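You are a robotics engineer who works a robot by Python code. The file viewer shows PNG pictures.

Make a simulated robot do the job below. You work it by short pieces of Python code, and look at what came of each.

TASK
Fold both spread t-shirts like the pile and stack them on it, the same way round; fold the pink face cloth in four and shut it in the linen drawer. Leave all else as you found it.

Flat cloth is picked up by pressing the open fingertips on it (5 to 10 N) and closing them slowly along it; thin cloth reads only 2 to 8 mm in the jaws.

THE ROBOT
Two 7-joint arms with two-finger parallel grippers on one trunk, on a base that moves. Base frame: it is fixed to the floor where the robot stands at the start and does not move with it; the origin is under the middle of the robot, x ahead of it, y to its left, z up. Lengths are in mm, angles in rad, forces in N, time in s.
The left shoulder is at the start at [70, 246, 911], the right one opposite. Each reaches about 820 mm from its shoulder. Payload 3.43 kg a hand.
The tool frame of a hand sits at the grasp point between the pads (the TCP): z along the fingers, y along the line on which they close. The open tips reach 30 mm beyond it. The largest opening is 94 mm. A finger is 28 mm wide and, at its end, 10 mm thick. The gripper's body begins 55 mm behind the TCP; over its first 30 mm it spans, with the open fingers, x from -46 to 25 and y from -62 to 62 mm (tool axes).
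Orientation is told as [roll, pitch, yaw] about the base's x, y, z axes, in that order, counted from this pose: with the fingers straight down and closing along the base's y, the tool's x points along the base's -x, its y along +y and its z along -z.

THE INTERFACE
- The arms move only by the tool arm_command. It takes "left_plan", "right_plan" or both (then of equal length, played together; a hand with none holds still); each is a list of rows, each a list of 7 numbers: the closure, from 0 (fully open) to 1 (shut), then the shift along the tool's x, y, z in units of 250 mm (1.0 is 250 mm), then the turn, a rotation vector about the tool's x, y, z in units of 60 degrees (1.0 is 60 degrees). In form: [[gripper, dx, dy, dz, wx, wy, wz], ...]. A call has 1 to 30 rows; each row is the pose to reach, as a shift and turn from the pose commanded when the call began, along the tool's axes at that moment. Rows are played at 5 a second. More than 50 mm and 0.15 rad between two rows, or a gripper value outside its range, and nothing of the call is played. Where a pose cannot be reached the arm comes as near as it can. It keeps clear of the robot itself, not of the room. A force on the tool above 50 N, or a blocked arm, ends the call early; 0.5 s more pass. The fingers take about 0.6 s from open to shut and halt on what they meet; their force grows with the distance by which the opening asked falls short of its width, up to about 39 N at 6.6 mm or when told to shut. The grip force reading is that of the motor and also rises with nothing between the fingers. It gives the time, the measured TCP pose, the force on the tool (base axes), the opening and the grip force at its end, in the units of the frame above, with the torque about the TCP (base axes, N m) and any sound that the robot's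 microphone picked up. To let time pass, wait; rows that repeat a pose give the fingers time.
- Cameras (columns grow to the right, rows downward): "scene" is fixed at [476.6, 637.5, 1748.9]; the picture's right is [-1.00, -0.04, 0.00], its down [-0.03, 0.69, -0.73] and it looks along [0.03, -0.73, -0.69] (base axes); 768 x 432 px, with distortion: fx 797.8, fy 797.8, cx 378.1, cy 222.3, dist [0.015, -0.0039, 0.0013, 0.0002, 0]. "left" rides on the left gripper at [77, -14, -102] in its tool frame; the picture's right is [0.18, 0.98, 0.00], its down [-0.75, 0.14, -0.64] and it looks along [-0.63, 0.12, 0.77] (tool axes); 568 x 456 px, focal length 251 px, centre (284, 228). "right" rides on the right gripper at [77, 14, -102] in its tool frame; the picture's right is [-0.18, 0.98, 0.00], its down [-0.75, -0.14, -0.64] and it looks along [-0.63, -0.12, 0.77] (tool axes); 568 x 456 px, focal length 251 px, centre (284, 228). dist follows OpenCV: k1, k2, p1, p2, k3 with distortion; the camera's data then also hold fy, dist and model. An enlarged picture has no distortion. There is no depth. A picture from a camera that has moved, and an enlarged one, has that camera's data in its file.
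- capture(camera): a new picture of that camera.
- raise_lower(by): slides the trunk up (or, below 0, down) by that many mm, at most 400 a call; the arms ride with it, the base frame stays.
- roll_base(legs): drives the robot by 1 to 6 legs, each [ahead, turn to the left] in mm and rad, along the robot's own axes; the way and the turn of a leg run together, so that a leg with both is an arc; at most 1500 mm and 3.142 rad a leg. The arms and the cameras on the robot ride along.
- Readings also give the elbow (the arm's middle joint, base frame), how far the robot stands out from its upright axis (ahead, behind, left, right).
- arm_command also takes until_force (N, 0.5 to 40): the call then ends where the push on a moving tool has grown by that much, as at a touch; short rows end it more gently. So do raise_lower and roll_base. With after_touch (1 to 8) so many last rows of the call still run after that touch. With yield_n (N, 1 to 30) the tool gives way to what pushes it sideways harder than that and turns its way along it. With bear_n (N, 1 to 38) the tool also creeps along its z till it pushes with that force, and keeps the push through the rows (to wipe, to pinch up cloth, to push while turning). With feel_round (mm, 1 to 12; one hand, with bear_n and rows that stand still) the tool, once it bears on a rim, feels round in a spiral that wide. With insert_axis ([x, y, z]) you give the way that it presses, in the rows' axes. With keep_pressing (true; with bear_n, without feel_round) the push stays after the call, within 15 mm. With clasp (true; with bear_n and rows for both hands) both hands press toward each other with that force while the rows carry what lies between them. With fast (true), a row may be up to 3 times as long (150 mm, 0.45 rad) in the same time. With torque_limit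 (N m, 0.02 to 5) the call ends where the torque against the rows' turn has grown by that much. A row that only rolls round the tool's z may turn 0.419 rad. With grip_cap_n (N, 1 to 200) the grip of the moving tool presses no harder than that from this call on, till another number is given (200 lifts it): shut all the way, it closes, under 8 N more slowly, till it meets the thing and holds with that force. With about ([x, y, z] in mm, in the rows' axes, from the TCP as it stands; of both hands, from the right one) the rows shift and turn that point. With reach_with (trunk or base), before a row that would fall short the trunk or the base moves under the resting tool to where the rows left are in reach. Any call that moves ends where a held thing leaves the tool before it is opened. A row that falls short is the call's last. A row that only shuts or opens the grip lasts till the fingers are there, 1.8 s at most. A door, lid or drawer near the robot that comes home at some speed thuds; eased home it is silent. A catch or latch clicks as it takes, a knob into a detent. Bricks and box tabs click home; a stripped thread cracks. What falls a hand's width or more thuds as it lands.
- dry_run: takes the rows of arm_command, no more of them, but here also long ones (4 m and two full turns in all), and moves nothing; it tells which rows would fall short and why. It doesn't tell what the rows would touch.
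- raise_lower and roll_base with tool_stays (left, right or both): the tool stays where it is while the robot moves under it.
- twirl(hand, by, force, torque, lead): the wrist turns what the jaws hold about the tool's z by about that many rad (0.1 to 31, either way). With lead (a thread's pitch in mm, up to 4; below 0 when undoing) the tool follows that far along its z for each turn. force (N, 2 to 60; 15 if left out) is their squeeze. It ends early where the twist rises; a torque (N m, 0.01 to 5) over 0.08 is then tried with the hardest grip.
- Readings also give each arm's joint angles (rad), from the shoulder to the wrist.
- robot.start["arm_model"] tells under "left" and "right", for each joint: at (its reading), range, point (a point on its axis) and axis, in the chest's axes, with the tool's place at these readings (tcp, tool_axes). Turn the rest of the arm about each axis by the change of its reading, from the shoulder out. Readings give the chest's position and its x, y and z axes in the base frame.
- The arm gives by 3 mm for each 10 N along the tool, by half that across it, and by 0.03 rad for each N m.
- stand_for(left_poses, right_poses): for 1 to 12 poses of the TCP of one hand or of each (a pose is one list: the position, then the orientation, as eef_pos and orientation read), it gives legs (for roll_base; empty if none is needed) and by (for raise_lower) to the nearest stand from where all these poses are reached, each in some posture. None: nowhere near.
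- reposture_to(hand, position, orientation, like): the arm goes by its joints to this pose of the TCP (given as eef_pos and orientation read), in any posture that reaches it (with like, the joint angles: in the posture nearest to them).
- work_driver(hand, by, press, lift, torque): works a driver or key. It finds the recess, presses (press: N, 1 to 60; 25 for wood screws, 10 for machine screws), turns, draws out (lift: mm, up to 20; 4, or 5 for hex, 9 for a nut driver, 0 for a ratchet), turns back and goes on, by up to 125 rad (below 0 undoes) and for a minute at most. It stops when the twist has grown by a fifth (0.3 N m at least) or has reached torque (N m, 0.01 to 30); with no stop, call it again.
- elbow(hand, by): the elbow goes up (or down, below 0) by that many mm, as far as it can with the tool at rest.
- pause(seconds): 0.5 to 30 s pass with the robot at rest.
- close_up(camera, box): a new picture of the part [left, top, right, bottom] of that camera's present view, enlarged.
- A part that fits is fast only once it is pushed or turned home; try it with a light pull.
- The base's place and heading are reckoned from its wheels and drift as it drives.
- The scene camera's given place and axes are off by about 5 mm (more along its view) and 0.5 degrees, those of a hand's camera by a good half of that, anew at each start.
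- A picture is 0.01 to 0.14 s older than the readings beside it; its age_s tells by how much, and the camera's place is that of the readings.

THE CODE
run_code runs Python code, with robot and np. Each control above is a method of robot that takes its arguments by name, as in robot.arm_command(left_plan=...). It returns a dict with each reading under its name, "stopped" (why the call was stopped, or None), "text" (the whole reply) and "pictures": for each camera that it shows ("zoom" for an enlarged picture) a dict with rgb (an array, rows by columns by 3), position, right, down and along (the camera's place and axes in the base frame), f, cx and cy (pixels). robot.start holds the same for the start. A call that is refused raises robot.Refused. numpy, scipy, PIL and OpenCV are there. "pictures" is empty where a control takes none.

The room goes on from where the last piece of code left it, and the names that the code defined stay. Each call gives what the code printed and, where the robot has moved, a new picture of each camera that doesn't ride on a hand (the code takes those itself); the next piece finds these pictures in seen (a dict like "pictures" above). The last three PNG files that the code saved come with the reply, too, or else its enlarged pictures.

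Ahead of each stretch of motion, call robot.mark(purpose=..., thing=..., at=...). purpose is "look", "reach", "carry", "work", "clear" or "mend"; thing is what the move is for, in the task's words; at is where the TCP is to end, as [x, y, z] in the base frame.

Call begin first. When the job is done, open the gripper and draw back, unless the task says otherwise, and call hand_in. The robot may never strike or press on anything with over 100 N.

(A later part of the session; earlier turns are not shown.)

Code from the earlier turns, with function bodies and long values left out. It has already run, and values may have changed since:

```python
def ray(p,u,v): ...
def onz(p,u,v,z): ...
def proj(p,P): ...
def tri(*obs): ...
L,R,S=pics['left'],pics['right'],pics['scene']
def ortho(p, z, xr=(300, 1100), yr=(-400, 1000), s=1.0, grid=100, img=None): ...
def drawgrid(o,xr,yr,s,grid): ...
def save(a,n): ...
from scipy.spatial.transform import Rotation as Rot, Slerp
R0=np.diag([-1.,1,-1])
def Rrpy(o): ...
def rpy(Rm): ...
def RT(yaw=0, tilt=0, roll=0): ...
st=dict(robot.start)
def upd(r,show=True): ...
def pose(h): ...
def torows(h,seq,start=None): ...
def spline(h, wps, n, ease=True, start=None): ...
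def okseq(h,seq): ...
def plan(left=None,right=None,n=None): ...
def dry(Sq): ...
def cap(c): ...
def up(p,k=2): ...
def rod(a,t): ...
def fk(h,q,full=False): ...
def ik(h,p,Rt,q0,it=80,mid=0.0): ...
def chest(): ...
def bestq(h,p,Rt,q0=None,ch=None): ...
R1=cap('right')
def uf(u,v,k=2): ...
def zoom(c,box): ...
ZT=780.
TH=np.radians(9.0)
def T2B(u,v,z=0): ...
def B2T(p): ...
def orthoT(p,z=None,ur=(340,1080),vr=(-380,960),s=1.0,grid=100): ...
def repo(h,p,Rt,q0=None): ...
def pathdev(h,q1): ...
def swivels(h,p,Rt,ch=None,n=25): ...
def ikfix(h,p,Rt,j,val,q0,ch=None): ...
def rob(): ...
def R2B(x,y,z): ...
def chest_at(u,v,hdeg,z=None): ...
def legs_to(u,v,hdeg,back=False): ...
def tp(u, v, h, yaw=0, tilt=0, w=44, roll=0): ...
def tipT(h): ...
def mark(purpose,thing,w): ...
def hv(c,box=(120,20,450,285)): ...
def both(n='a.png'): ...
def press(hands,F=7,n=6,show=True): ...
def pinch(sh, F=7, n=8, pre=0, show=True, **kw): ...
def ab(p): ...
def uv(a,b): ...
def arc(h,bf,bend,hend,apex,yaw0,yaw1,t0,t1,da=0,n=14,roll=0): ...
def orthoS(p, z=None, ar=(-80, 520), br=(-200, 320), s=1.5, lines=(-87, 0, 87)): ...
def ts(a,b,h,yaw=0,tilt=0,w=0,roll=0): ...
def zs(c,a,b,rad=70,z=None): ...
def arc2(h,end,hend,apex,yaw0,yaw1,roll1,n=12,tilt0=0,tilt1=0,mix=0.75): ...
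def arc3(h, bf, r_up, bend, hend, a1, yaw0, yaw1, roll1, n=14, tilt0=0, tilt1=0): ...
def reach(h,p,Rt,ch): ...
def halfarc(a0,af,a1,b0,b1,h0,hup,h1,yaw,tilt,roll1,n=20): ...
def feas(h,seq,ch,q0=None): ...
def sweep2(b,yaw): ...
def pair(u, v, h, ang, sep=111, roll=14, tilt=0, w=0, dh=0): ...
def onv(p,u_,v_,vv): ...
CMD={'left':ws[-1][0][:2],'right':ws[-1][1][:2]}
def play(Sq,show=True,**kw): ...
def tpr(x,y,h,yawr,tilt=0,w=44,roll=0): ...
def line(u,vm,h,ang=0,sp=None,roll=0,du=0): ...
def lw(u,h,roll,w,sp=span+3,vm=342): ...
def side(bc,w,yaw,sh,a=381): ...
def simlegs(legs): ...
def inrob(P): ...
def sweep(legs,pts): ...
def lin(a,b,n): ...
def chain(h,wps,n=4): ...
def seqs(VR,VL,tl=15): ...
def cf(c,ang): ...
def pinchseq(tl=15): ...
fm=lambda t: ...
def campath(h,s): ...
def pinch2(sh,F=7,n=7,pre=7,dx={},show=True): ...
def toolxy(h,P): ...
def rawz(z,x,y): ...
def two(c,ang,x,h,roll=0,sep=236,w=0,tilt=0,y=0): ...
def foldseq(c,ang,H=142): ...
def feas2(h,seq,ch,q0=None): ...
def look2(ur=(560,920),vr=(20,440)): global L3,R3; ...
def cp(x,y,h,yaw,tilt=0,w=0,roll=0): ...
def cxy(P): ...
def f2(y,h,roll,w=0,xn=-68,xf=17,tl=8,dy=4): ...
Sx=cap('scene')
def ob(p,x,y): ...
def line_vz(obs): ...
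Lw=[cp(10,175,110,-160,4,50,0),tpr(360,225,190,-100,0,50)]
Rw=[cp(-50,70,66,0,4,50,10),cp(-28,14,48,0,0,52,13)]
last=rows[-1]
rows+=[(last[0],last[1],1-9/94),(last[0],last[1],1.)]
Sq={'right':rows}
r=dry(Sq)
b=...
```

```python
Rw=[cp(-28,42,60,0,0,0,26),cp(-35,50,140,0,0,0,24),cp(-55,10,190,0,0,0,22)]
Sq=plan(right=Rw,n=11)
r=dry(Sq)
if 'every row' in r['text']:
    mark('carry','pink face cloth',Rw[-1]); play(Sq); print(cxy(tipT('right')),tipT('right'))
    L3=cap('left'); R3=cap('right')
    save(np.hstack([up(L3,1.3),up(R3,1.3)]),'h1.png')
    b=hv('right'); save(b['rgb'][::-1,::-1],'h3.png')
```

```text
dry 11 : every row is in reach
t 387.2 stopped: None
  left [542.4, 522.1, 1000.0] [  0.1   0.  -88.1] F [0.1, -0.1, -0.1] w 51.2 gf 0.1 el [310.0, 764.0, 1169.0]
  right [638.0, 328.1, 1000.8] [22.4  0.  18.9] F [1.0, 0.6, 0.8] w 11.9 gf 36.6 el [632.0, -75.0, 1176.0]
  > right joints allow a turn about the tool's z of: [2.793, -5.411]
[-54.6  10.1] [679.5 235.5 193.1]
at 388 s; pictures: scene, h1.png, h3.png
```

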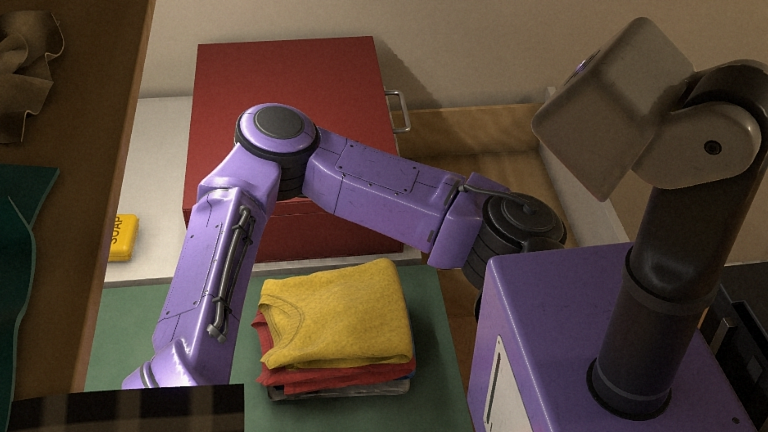

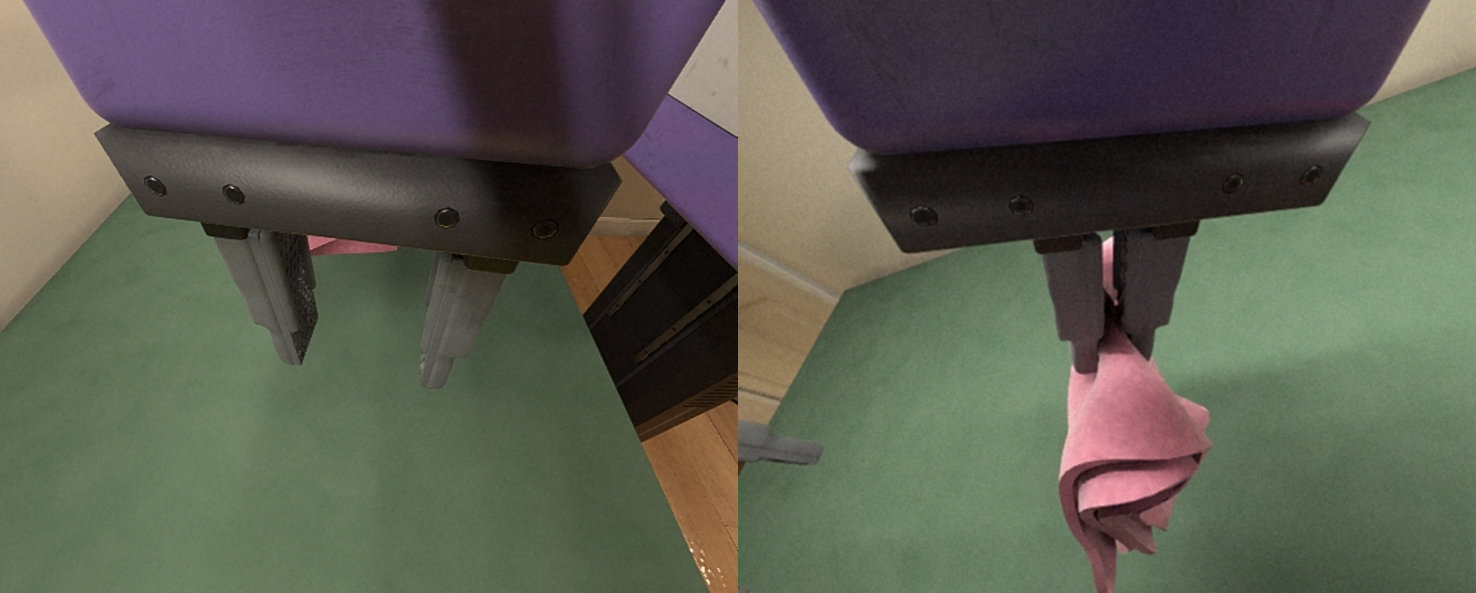

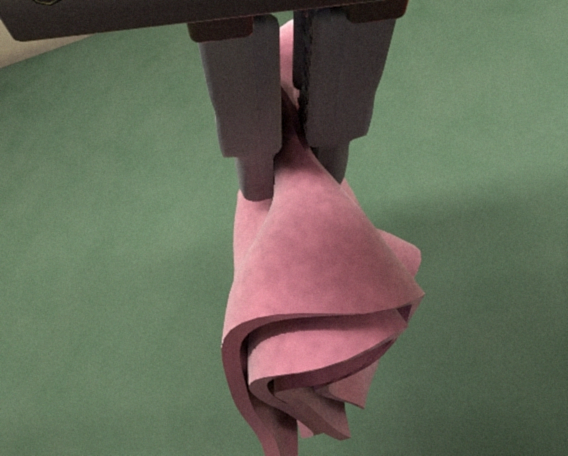

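```python
def mkcam(h,pos,rpy_deg):
    Rm=Rot.from_euler('xyz',np.radians(rpy_deg)).as_matrix()@R0
    ref=L3 if h=='left' else R3; p0,R0m=pose(h)
    c=dict(ref); T=Rm@R0m.T
    c['position']=np.array(pos)+T@(np.array(ref['position'])-p0)
    for k in('right','down','along'): c[k]=T@np.array(ref[k])
    return c
c1=mkcam('left',[428.4,71.6,1015.6],[14.1,0.2,-136.6])
print('lamp base',B2T(onz(c1,*uf(608,272,1.3),20)).round(),B2T(onz(c1,*uf(566,272,1.3),20)).round())
# drawer rim from the view at t=334
c2=mkcam('left',[491.0,403.8,1099.5],[11.9,0,-70.6])
print('near rim',line_vz([ob(c2,680,186),ob(R,1068-738,560),ob(R1,340,560),(Sx,520,261.5)]))
print('near bottom',line_vz([ob(c2,680,240),(Sx,520,310.5)]))
print('far rim',line_vz([ob(c2,690,95),ob(R,1420-738,382),ob(R1,660,480),(Sx,470,107.5)]))
print('far floor',line_vz([ob(c2,680,141),ob(R,1330-738,408),ob(R1,600,490),(Sx,470,153.5)]))
pts={'lt':inrob(pose('left')[0]),'rt':inrob(pose('right')[0]),'le':inrob(st['left_elbow']),'re':inrob(st['right_elbow'])}
print(pts)
legs=[[-150,0],[-90,float(np.radians(-38))],[60,float(np.radians(-37))],[190,0]]
sweep(legs,pts)
```

```text
lamp base [-679.  -88.   20.] [-605. -212.   20.]
near rim [-397.  717.]
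near bottom [-405.  571.]
far rim [-890.  707.]
far floor [-857.  591.]
{'lt': array([ 359.53052843,  224.17727165, 1000.        ]), 'rt': array([ 412.58906331,   14.51050777, 1000.8       ]), 'le': array([ 182.66259362,  509.20903064, 1169.        ]), 're': array([ 322.6906922 , -378.48299456, 1176.        ])}
[195. 184.] 3.0 {'lt': [543.0, 427.0], 'rt': [607.0, 220.0], 'le': [351.0, 702.0], 're': [538.0, -177.0]}
[120. 180.] 3.0 {'lt': [468.0, 423.0], 'rt': [532.0, 216.0], 'le': [276.0, 698.0], 're': [463.0, -181.0]}
[ 76. 185.] -16.0 {'lt': [483.0, 302.0], 'rt': [477.0, 86.0], 'le': [392.0, 624.0], 're': [282.0, -268.0]}
[ 35. 204.] -35.0 {'lt': [459.0, 182.0], 'rt': [382.0, -20.0], 'le': [477.0, 517.0], 're': [83.0, -291.0]}
[ 57. 183.] -53.5 {'lt': [451.0, 28.0], 'rt': [314.0, -139.0], 'le': [575.0, 340.0], 're': [-55.0, -301.0]}
[ 71. 157.] -72.0 {'lt': [395.0, -116.0], 'rt': [212.0, -231.0], 'le': [611.0, 141.0], 're': [-189.0, -267.0]}
[100.  67.] -72.0 {'lt': [424.0, -206.0], 'rt': [242.0, -321.0], 'le': [641.0, 51.0], 're': [-160.0, -357.0]}
[129. -24.] -72.0 {'lt': [454.0, -296.0], 'rt': [271.0, -412.0], 'le': [670.0, -40.0], 're': [-131.0, -448.0]}
at 388 s; pictures: none, as the robot has not moved
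```

```python
robot.mark(purpose='carry',thing='pink face cloth',at=[float(x) for x in T2B(271,-412,1000)])
r=robot.roll_base(legs=legs); upd(r); CMD.clear()
o,hd=rob(); print(B2T(o),np.degrees(hd-TH),tipT('left'),tipT('right'))
L3=cap('left'); R3=cap('right')
save(np.hstack([up(L3,1.3),up(R3,1.3)]),'h1.png')
```

```text
t 394.5 stopped: None
  left [501.9, -219.4, 1000.1] [ 1.000e-01  0.000e+00 -1.626e+02] F [-0.5, 0.0, -0.6] w 51.2 gf 0.0 el [673.0, 69.0, 1170.0]
  right [340.7, -363.8, 1001.6] [ 22.1   0.1 -55.6] F [0.0, -0.6, 0.0] w 11.2 gf 33.4 el [-48.0, -464.9, 1177.0]
[135.25471805 -24.35839168   0.        ] -71.33780811023357 [ 461.4 -295.3  190.1] [ 289.8 -407.7  193.8]
at 395 s; pictures: scene, h1.png
```

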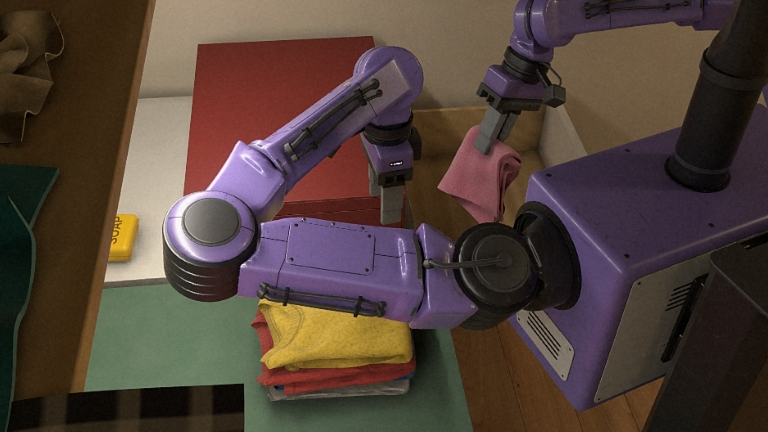

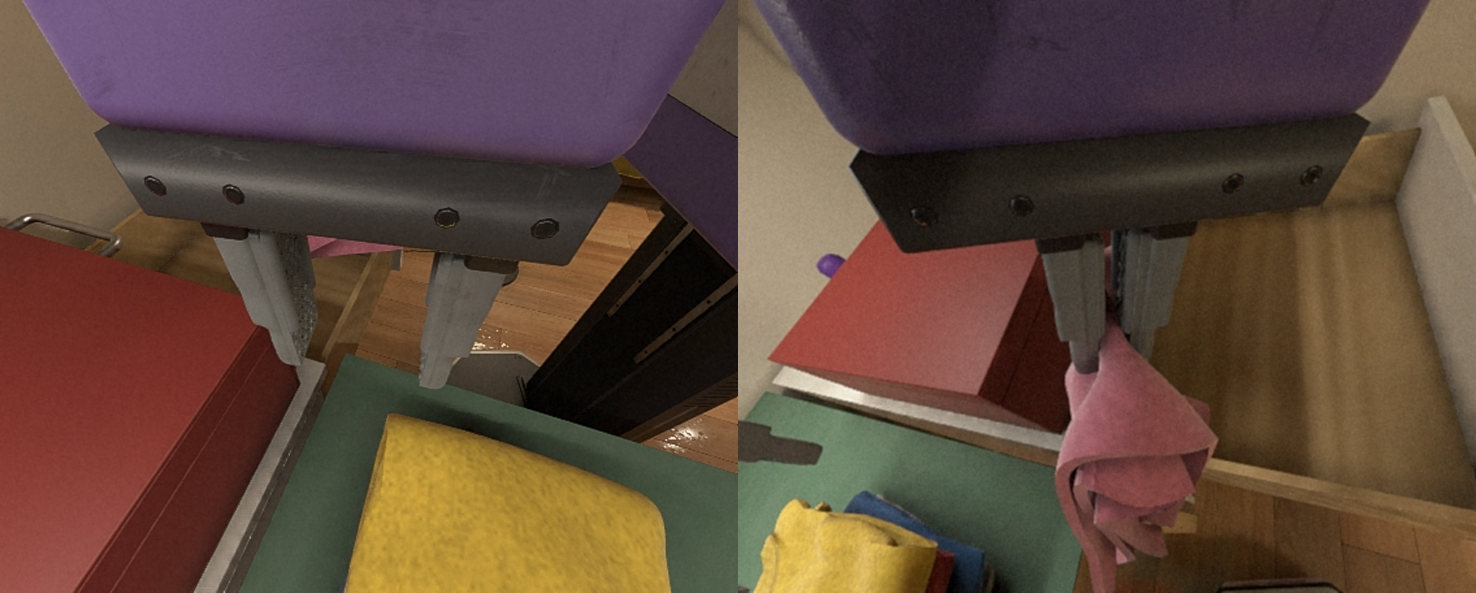

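```python
S4=cap('scene')
for nm,s_,r_ in [('floor far front',(539.5,150),(1397-738,202)),('rim far front',(545.5,103),(1421-738,128)),('panel top far',(551,87),(1438-738,98))]:
    X,e=tri((S4,*s_),ob(R3,*r_)); print(nm,B2T(X).round(),e)
for z in (590,600,610): print(z,B2T(onz(R3,*uf(1397-738,202,1.3),z)).round(),B2T(onz(R3,*uf(1470-738,500,1.3),z)).round())
print('near rim',[B2T(onz(R3,*uf(1350-738,490,1.3),z)).round() for z in (700,715,730)])
print('box corner',B2T(onz(R3,*uf(978-738,395,1.3),915)).round())
z=zoom('scene',[400,80,580,240]); save(z['rgb'],'h1.png')
b=hv('right',(120,0,400,240)); save(b['rgb'][::-1,::-1],'h2.png')
```

```text
floor far front [  22. -870.  583.] [4.7, 4.7]
rim far front [ 153. -542.  958.] [3.9, 3.9]
panel top far [  81. -717.  863.] [2.8, 2.8]
590 [  19. -862.  590.] [  34. -425.  590.]
600 [  24. -852.  600.] [  38. -424.  600.]
610 [  28. -842.  610.] [  42. -422.  610.]
near rim [array([ 156., -400.,  700.]), array([ 159., -398.,  715.]), array([ 161., -396.,  730.])]
box corner [ 414. -389.  915.]
at 395 s; pictures: h1.png, h2.png
```

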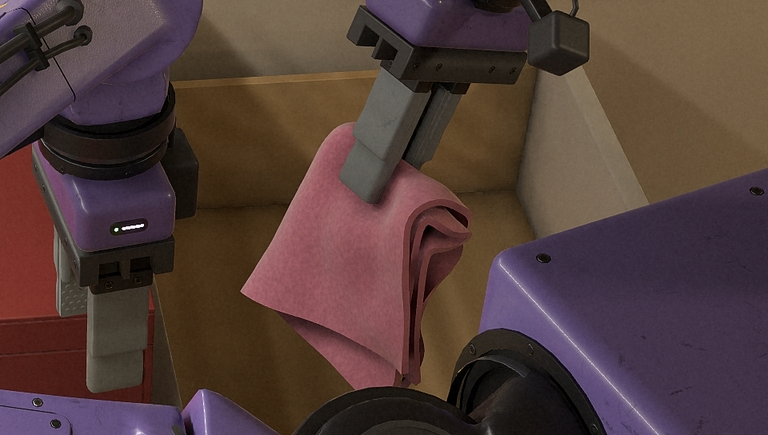

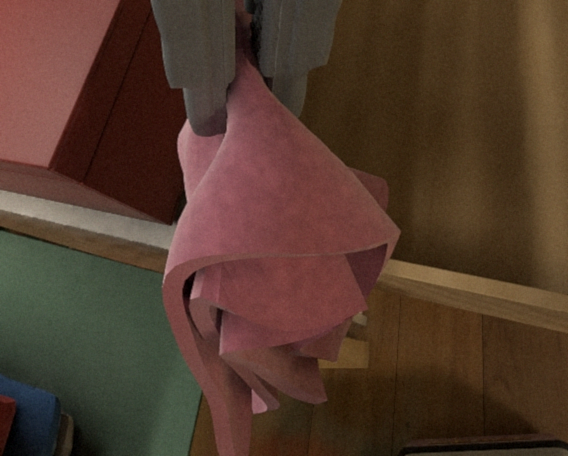

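```python
def dp(u,v,z,yaw=-90,tilt=0,w=0,roll=25): return tp(u,v,z-ZT,yaw,tilt,w,roll)
Rw=[dp(295,-500,925,-76,roll=25),dp(312,-555,820,-88,roll=30),dp(332,-560,735,-90,roll=34)]
Sq=plan(right=Rw,n=14)
r=dry(Sq); print(r['text'][:300])
if 'every row' in r['text']:
    mark('carry','pink face cloth',Rw[-1]); play(Sq); print(tipT('right'))
    R3=cap('right'); save(up(R3,2),'h1.png')
    z=zoom('scene',[390,110,590,290]); save(z['rgb'],'h2.png')
```

```text
dry 14 : every row is in reach
every row is in reach
t 398.5 stopped: None
  left [502.2, -220.0, 999.8] [ 1.000e-01  0.000e+00 -1.626e+02] F [-0.4, -0.1, -0.9] w 51.2 gf 0.0 el [673.0, 69.0, 1169.0]
  right [398.7, -504.2, 765.0] [ 33.7   0.  -81. ] F [0.9, -1.7, 0.4] w 10.9 gf 32.6 el [-14.0, -459.0, 1040.0]
  > right joints allow a turn about the tool's z of: [3.142, -4.363]
[ 331.6 -560.4  -40. ]
at 399 s; pictures: scene, h1.png, h2.png
```

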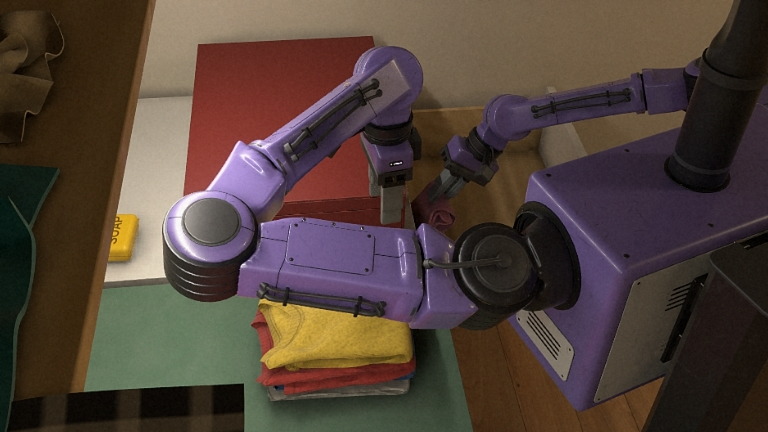

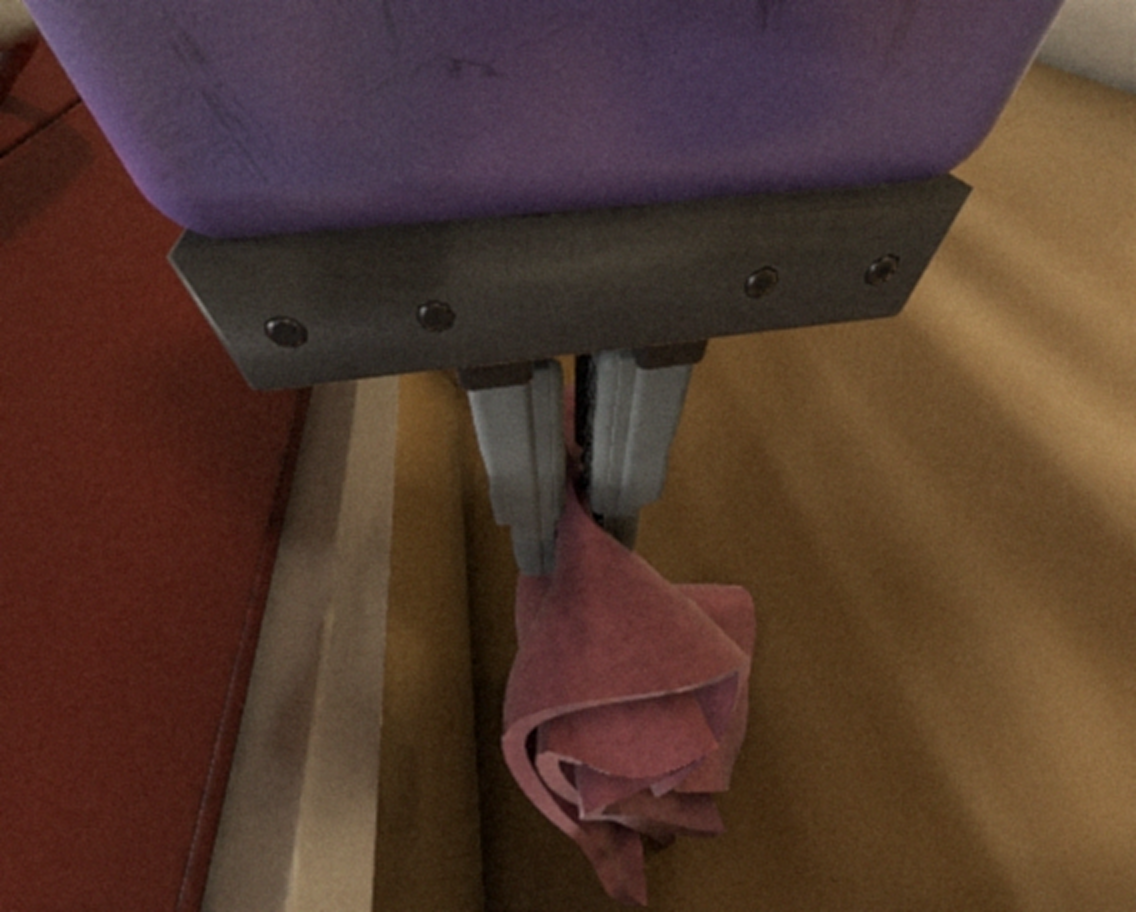

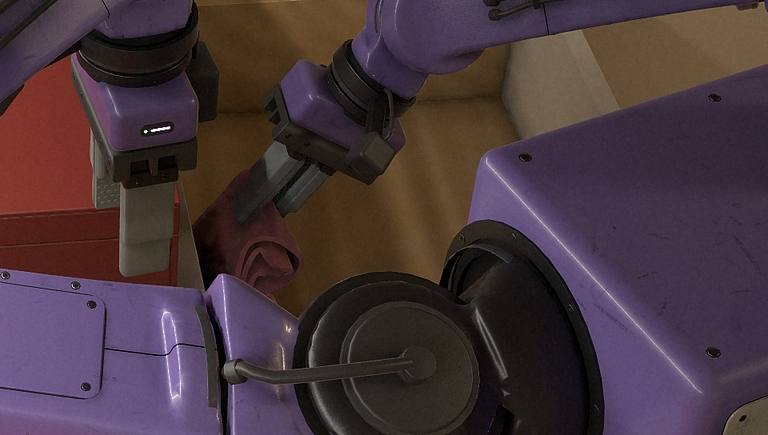

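```python
print('back',B2T(onz(R3,*uf(475,650),595)).round(),'front',B2T(onz(R3,*uf(1090,78),595)).round())
for x,y in ((640,900),(725,832),(750,590)): print([B2T(onz(R3,*uf(x,y),z)).round().tolist() for z in (600,630,660)])
Rw=[dp(300,-560,712,roll=34),dp(268,-560,688,roll=33),dp(240,-560,660,roll=30),dp(222,-560,635,roll=27)]
Sq=plan(right=Rw,n=11)
r=dry(Sq); print(r['text'][:300])
if 'every row' in r['text']:
    mark('carry','pink face cloth',Rw[-1]); play(Sq); print(tipT('right'))
    R3=cap('right'); save(up(R3,2),'h1.png')
    z=zoom('scene',[390,110,590,290]); save(z['rgb'],'h2.png')
```

```text
back [ 493. -607.  595.] front [  25. -764.  595.]
[[408.0, -469.0, 600.0], [392.0, -471.0, 630.0], [376.0, -472.0, 660.0]]
[[361.0, -484.0, 600.0], [351.0, -484.0, 630.0], [340.0, -484.0, 660.0]]
[[311.0, -573.0, 600.0], [306.0, -562.0, 630.0], [302.0, -552.0, 660.0]]
dry 11 : every row is in reach
every row is in reach
t 401.5 stopped: None
  left [502.1, -219.9, 999.8] [ 1.000e-01  0.000e+00 -1.626e+02] F [0.0, -0.2, -0.5] w 51.2 gf 0.0 el [673.0, 69.0, 1169.0]
  right [294.1, -520.4, 666.1] [ 27.2  -0.1 -81.1] F [0.9, -0.3, 0.4] w 10.9 gf 32.1 el [-66.0, -451.0, 1011.0]
  > right joints allow a turn about the tool's z of: [3.491, -4.189]
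[ 222.8 -560.1 -140.6]
at 401 s; pictures: scene, h1.png, h2.png
```

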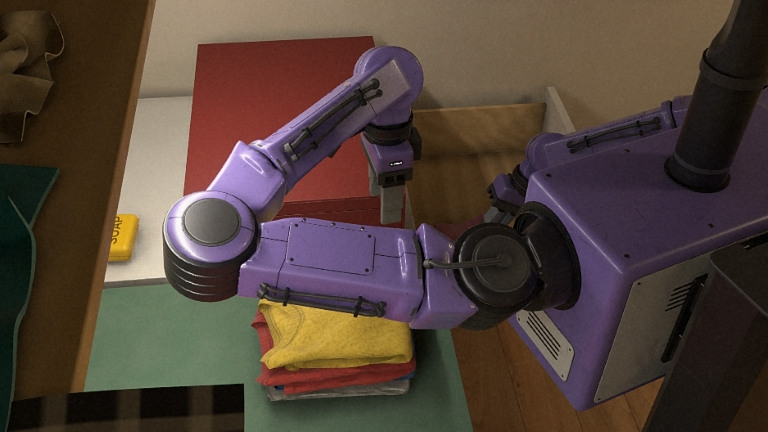

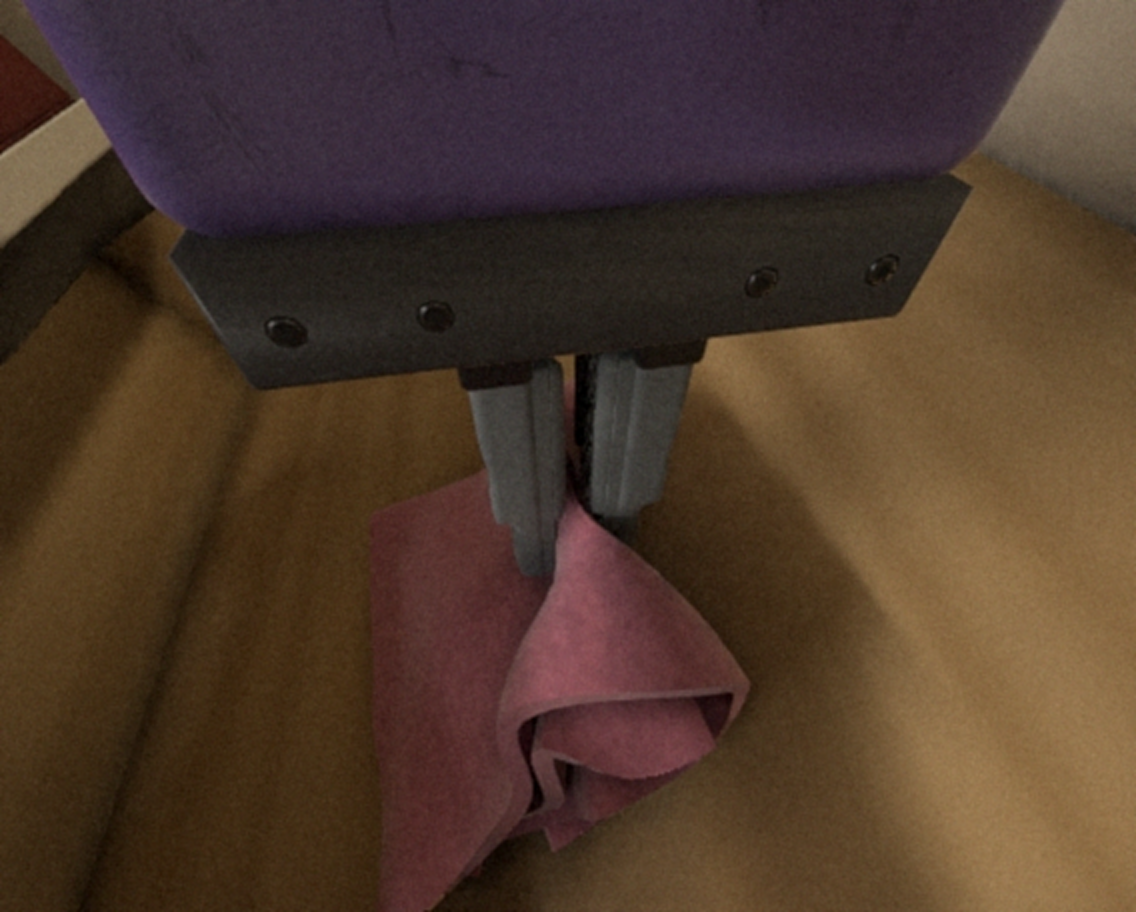

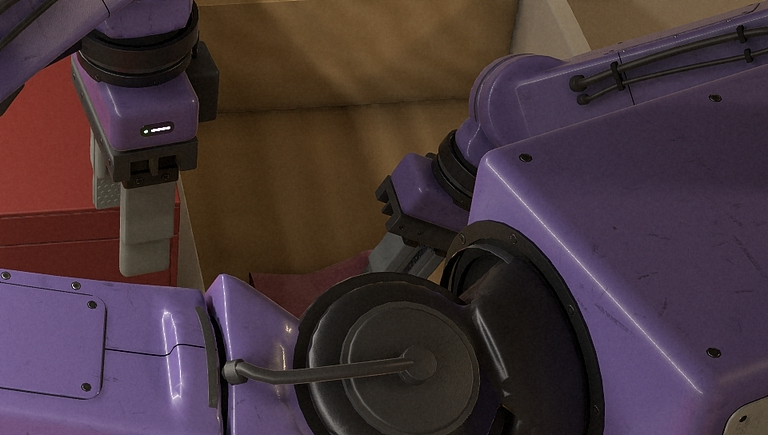

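```python
def bright(a,k=1.8): return np.clip(a.astype(float)*k,0,255).astype(np.uint8)
z=zoom('right',[190,0,400,150]); save(bright(z['rgb'][::-1,::-1]),'h1.png')
c3=mkcam('right',[398.7,-504.2,765.0],[33.7,0,-81.0]) 
# mkcam uses the present picture as its reference
def line_uz(obs):
    A=np.zeros((2,2)); b=np.zeros(2)
    for p,x,y in obs:
        o,d=ray(p,x,y); o=B2T(o)[[0,2]]; d=B2T(d)[[0,2]]; d=d/np.linalg.norm(d); M=np.eye(2)-np.outer(d,d); A+=M; b+=M@o
    return np.linalg.solve(A,b).round()
print('back floor',line_uz([(c3,*uf(475,650)),(R3,*uf(170,610))]))
print('front floor',line_uz([(c3,*uf(1090,78)),(R3,*uf(1060,195))]))
for x,y in ((372,515),(383,900),(555,850),(748,685)): print([B2T(onz(R3,*uf(x,y),z)).round().tolist() for z in (595,610,630)])
```

```text
back floor [482. 608.]
front floor [ 35. 606.]
[[346.0, -647.0, 595.0], [331.0, -633.0, 610.0], [311.0, -613.0, 630.0]]
[[330.0, -488.0, 595.0], [316.0, -487.0, 610.0], [298.0, -487.0, 630.0]]
[[265.0, -489.0, 595.0], [257.0, -489.0, 610.0], [246.0, -488.0, 630.0]]
[[194.0, -515.0, 595.0], [193.0, -512.0, 610.0], [191.0, -508.0, 630.0]]
at 401 s; pictures: h1.png
```

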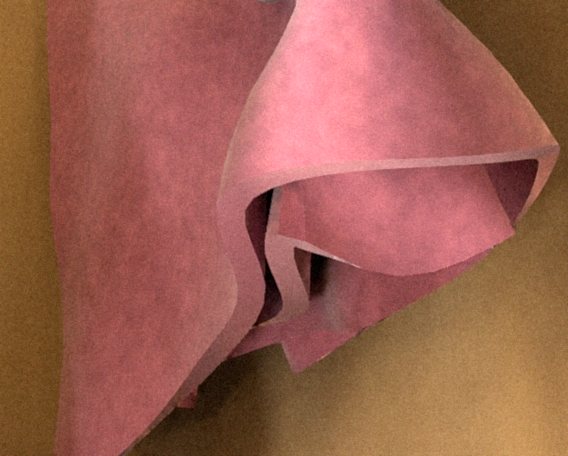

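```python
Rw=[dp(196,-560,640,roll=22),dp(172,-560,636,roll=17)]
Sq=plan(right=Rw,n=6)
r=dry(Sq); print(r['text'][:300])
if 'every row' in r['text']:
    mark('carry','pink face cloth',Rw[-1]); play(Sq); print(tipT('right'))
    R3=cap('right'); save(bright(up(R3,2),1.5),'h1.png')
    z=zoom('right',[190,0,420,170]); save(bright(z['rgb'][::-1,::-1]),'h2.png')
```

```text
dry 6 : every row is in reach
every row is in reach
t 403.3 stopped: None
  left [502.1, -219.9, 999.8] [ 1.000e-01  0.000e+00 -1.626e+02] F [-0.4, -0.4, -0.8] w 51.2 gf 0.1 el [673.0, 69.0, 1170.0]
  right [249.5, -527.6, 667.8] [ 17.1   0.4 -80.8] F [1.4, -0.7, 0.2] w 10.5 gf 31.2 el [-77.0, -457.0, 1029.0]
  > right joints allow a turn about the tool's z of: [3.316, -4.363]
[ 172.7 -559.9 -140.9]
at 403 s; pictures: scene, h1.png, h2.png
```

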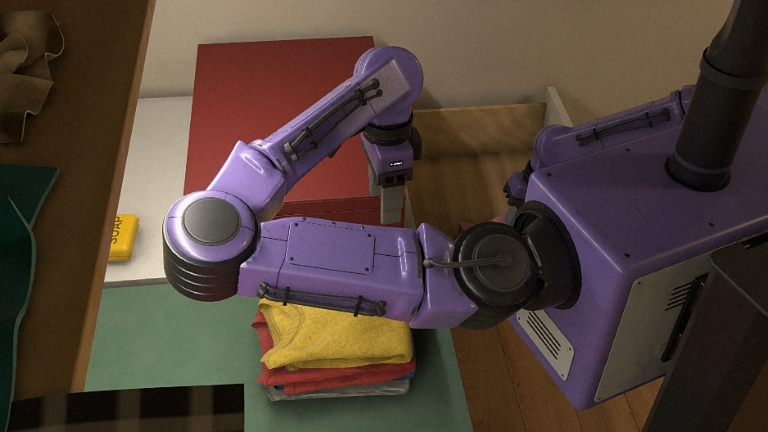

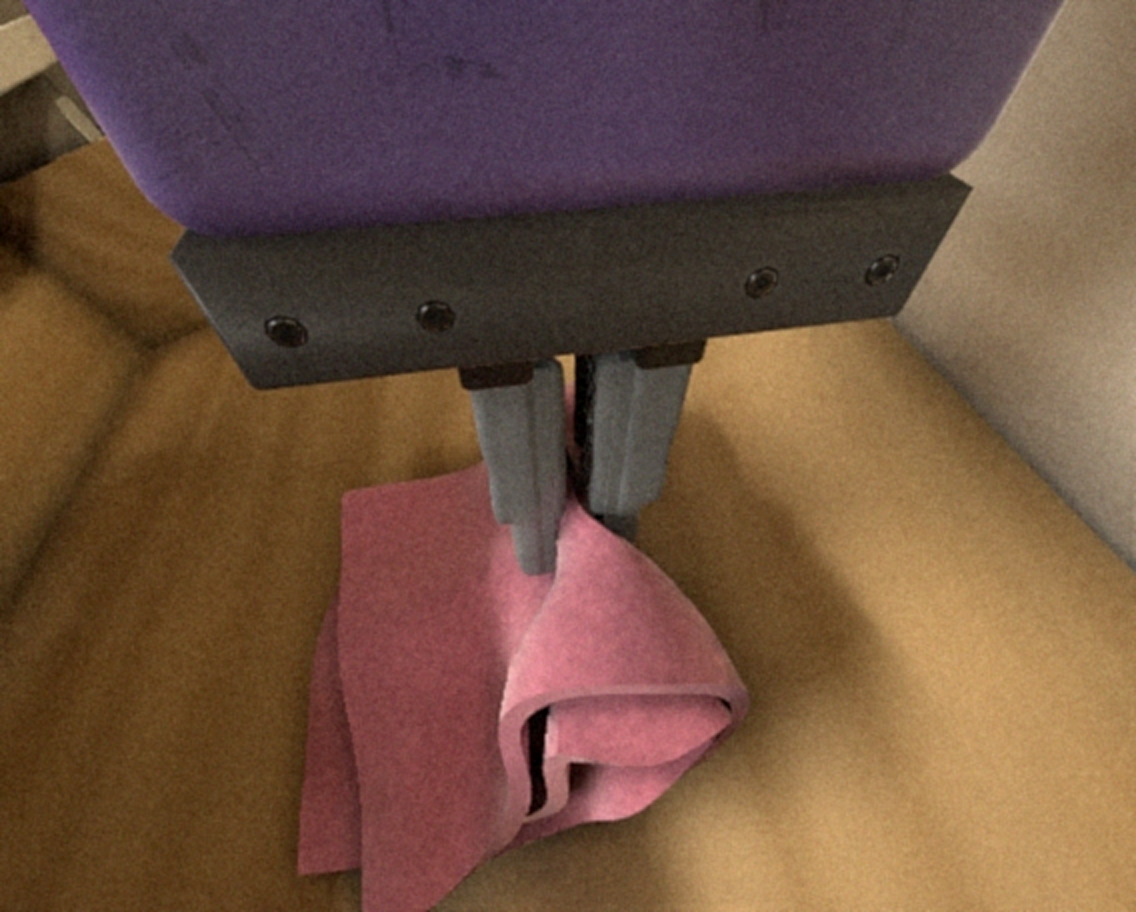

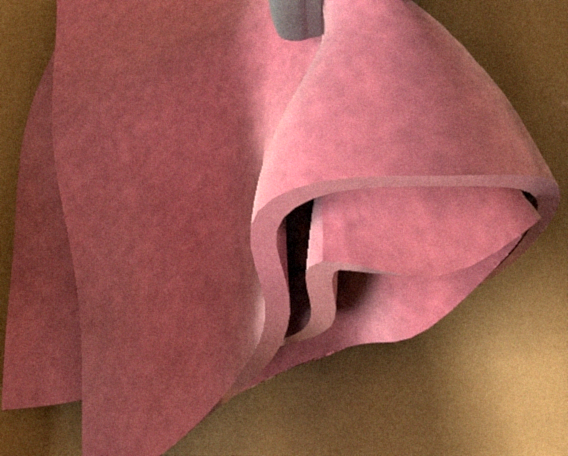

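```python
rows=[dp(167,-560,626,roll=16),dp(165,-560,619,roll=15,w=0),dp(160,-560,618,roll=13,w=26),dp(152,-560,618,roll=10,w=42),dp(146,-560,619,roll=7,w=54)]
Sq={'right':rows}
r=dry(Sq)
if 'every row' in r['text']:
    mark('clear','pink face cloth',rows[-1]); play(Sq); print(tipT('right'))
    R3=cap('right'); save(bright(up(R3,2),1.5),'h1.png')
```

```text
dry 5 : every row is in reach
t 404.8 stopped: None
  left [502.3, -219.9, 999.7] [ 1.000e-01  0.000e+00 -1.626e+02] F [-0.1, -0.4, -0.6] w 51.2 gf 0.1 el [673.0, 69.0, 1170.0]
  right [227.9, -531.6, 653.5] [  7.1  -0.3 -81.1] F [-0.1, -0.2, 0.3] w 54.4 gf 0.1 el [-60.0, -460.0, 1035.0]
  > right joints allow a turn about the tool's z of: [1.571, -4.363]
[ 145.6 -560.9 -156.3]
at 405 s; pictures: scene, h1.png
```

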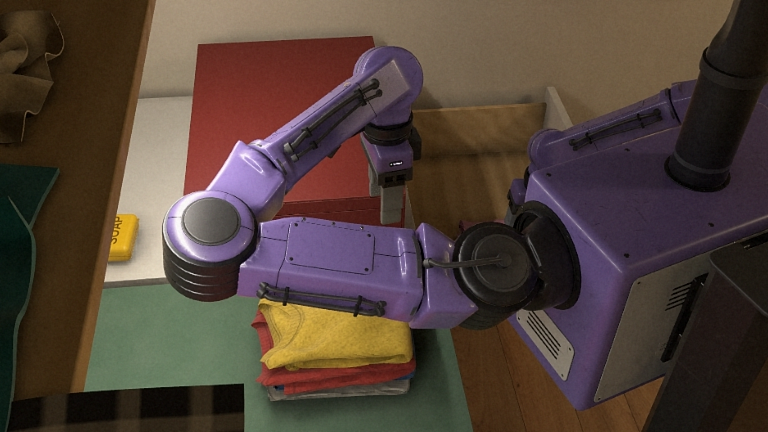

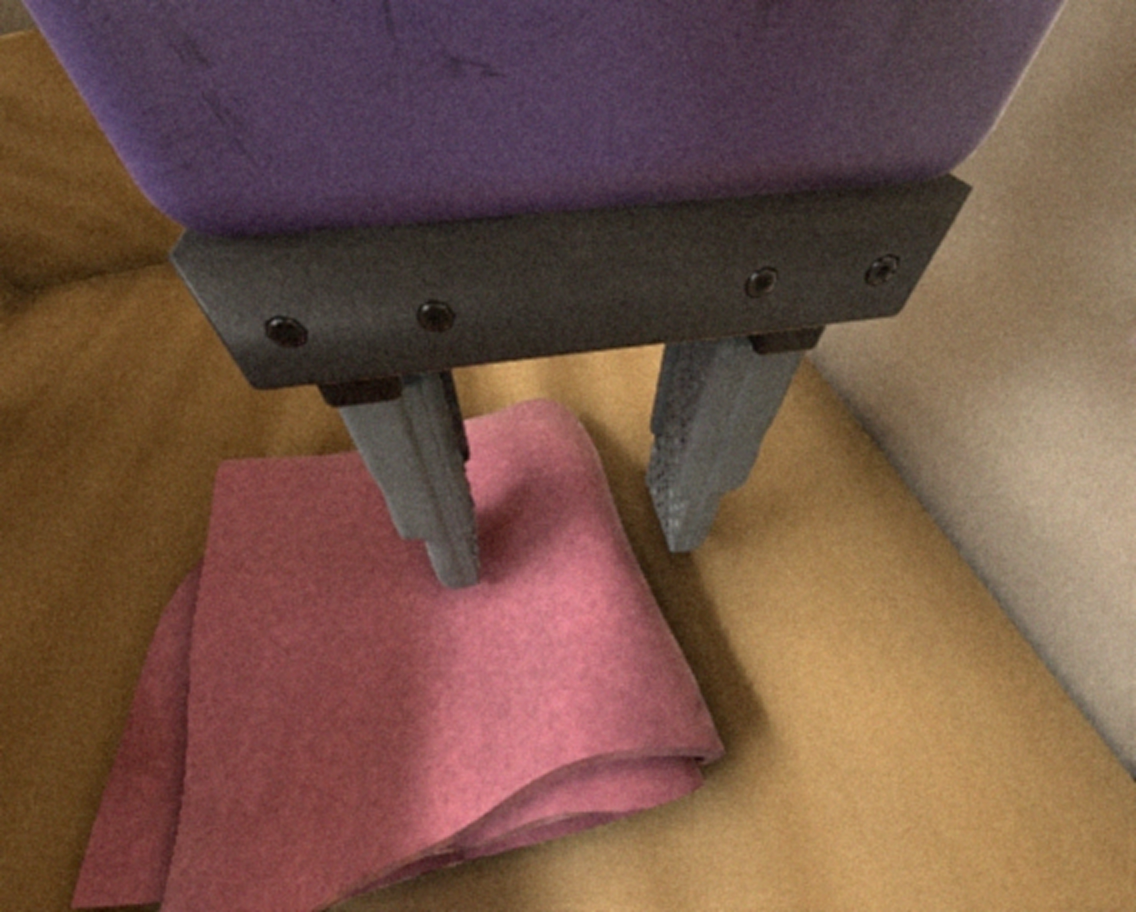

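```python
Rw=[dp(148,-560,660,roll=6,w=54),dp(150,-555,740,roll=5,w=50),dp(140,-545,800,roll=5,w=44)]
Sq=plan(right=Rw,n=7)
r=dry(Sq)
if 'every row' in r['text']:
    mark('clear','pink face cloth',Rw[-1]); play(Sq); print(tipT('right'))
    R3=cap('right'); save(bright(up(R3,2),1.5),'h1.png')
    save(bright(orthoT(R3,622,(60,340),(-680,-440),3,50),1.5),'h2.png')
```

```text
dry 7 : every row is in reach
t 406.8 stopped: None
  left [502.2, -219.9, 999.8] [ 1.000e-01  0.000e+00 -1.626e+02] F [-0.3, -0.5, -0.7] w 51.2 gf 0.1 el [673.0, 69.0, 1170.0]
  right [220.8, -516.4, 832.2] [  5.2   0.  -81.1] F [0.2, -0.2, -0.6] w 44.4 gf 0.0 el [-110.0, -465.0, 1127.0]
  > right joints allow a turn about the tool's z of: [2.793, -4.887]
[ 140.  -544.6   22.3]
at 407 s; pictures: scene, h1.png, h2.png
```

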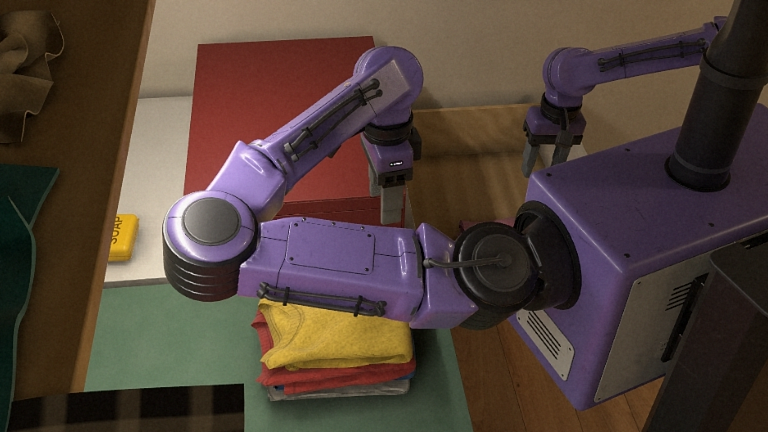

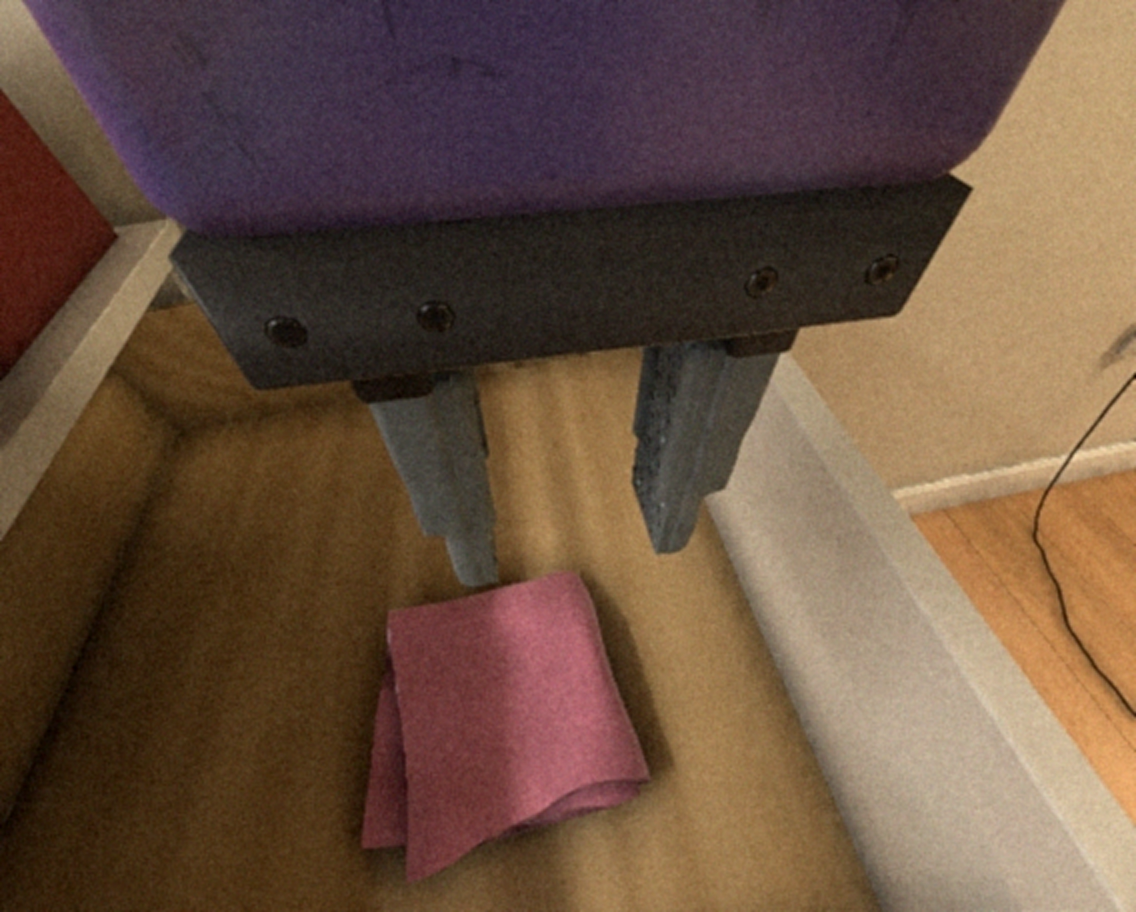

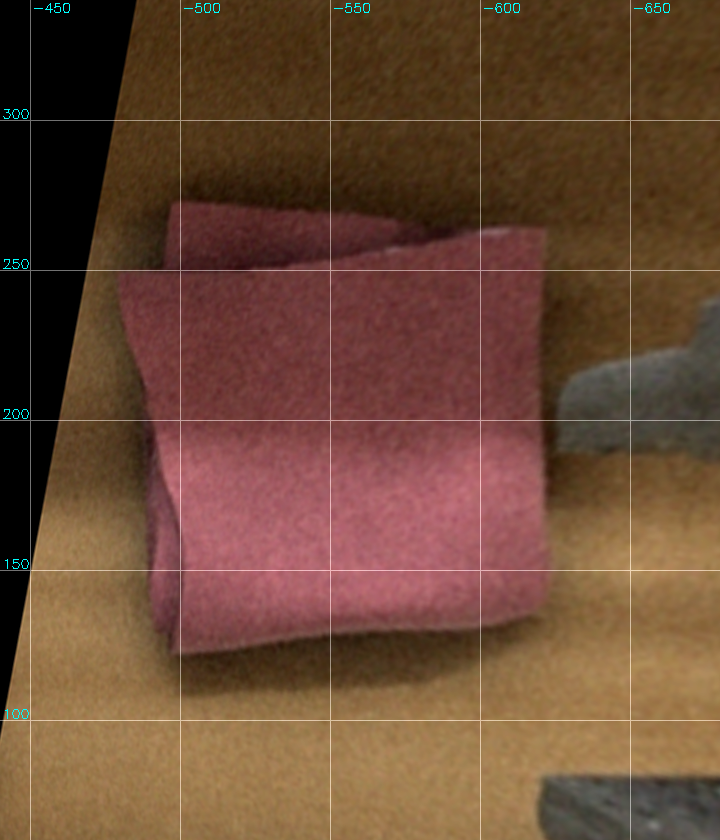

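```python
z=zoom('right',[220,0,400,180]); save(bright(z['rgb'][::-1,::-1]),'h2.png')
Rw=[dp(40,-530,822,roll=22,w=25),dp(-55,-515,785,roll=45,w=0),dp(-85,-505,700,roll=60,w=0)]
Sq=plan(right=Rw,n=13)
r=dry(Sq); print(r['text'][:400])
print([ (B2T(p+30*Rm[:,2])).round().tolist() for p,Rm,g in Sq['right']])
```

```text
dry 13 : every row is in reach
every row is in reach
[[120.0, -542.0, 812.0], [98.0, -539.0, 820.0], [75.0, -535.0, 826.0], [51.0, -532.0, 830.0], [28.0, -528.0, 830.0], [4.0, -525.0, 826.0], [-19.0, -521.0, 817.0], [-39.0, -518.0, 805.0], [-54.0, -515.0, 793.0], [-66.0, -513.0, 777.0], [-75.0, -510.0, 755.0], [-81.0, -507.0, 732.0], [-85.0, -505.0, 709.0]]
at 407 s; pictures: scene, h2.png
```

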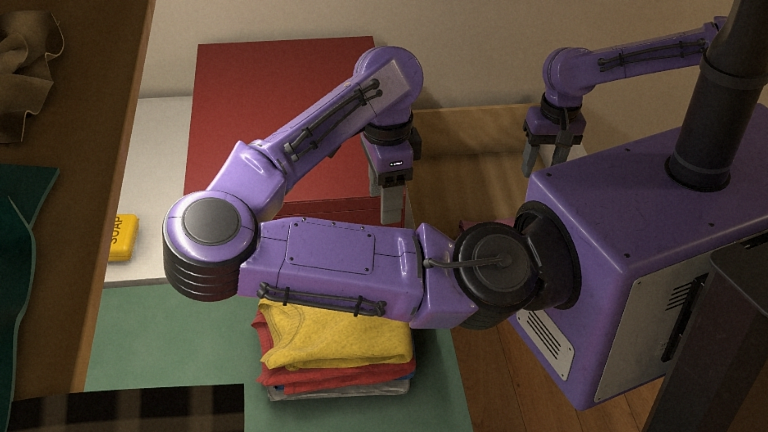

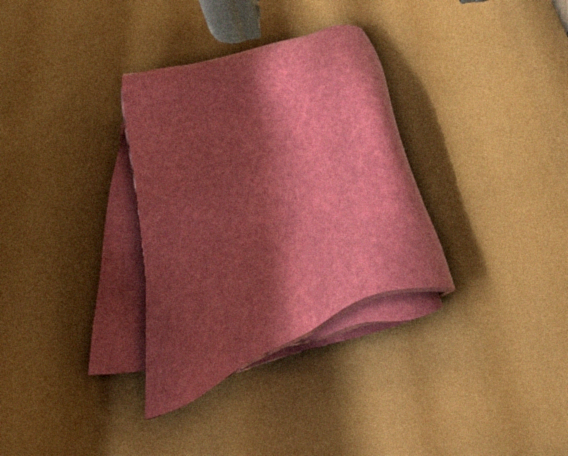

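```python
mark('reach','linen drawer',Rw[-1]); play(Sq); print(tipT('right'))
R3=cap('right'); save(bright(up(R3,2),1.3),'h1.png')
```

```text
t 410.0 stopped: None
  left [502.0, -219.7, 999.9] [ 1.000e-01  0.000e+00 -1.626e+02] F [-0.3, 0.2, -0.2] w 51.2 gf 0.1 el [673.0, 69.0, 1170.0]
  right [-31.1, -516.9, 725.1] [ 59.5  -0.2 -81.1] F [2.1, -1.2, 0.8] w 0.0 gf 30.3 el [-278.0, -358.0, 1089.0]
  > right joints allow a turn about the tool's z of: [3.84, -2.443]
[ -85.7 -505.8  -70.1]
at 410 s; pictures: scene, h1.png
```

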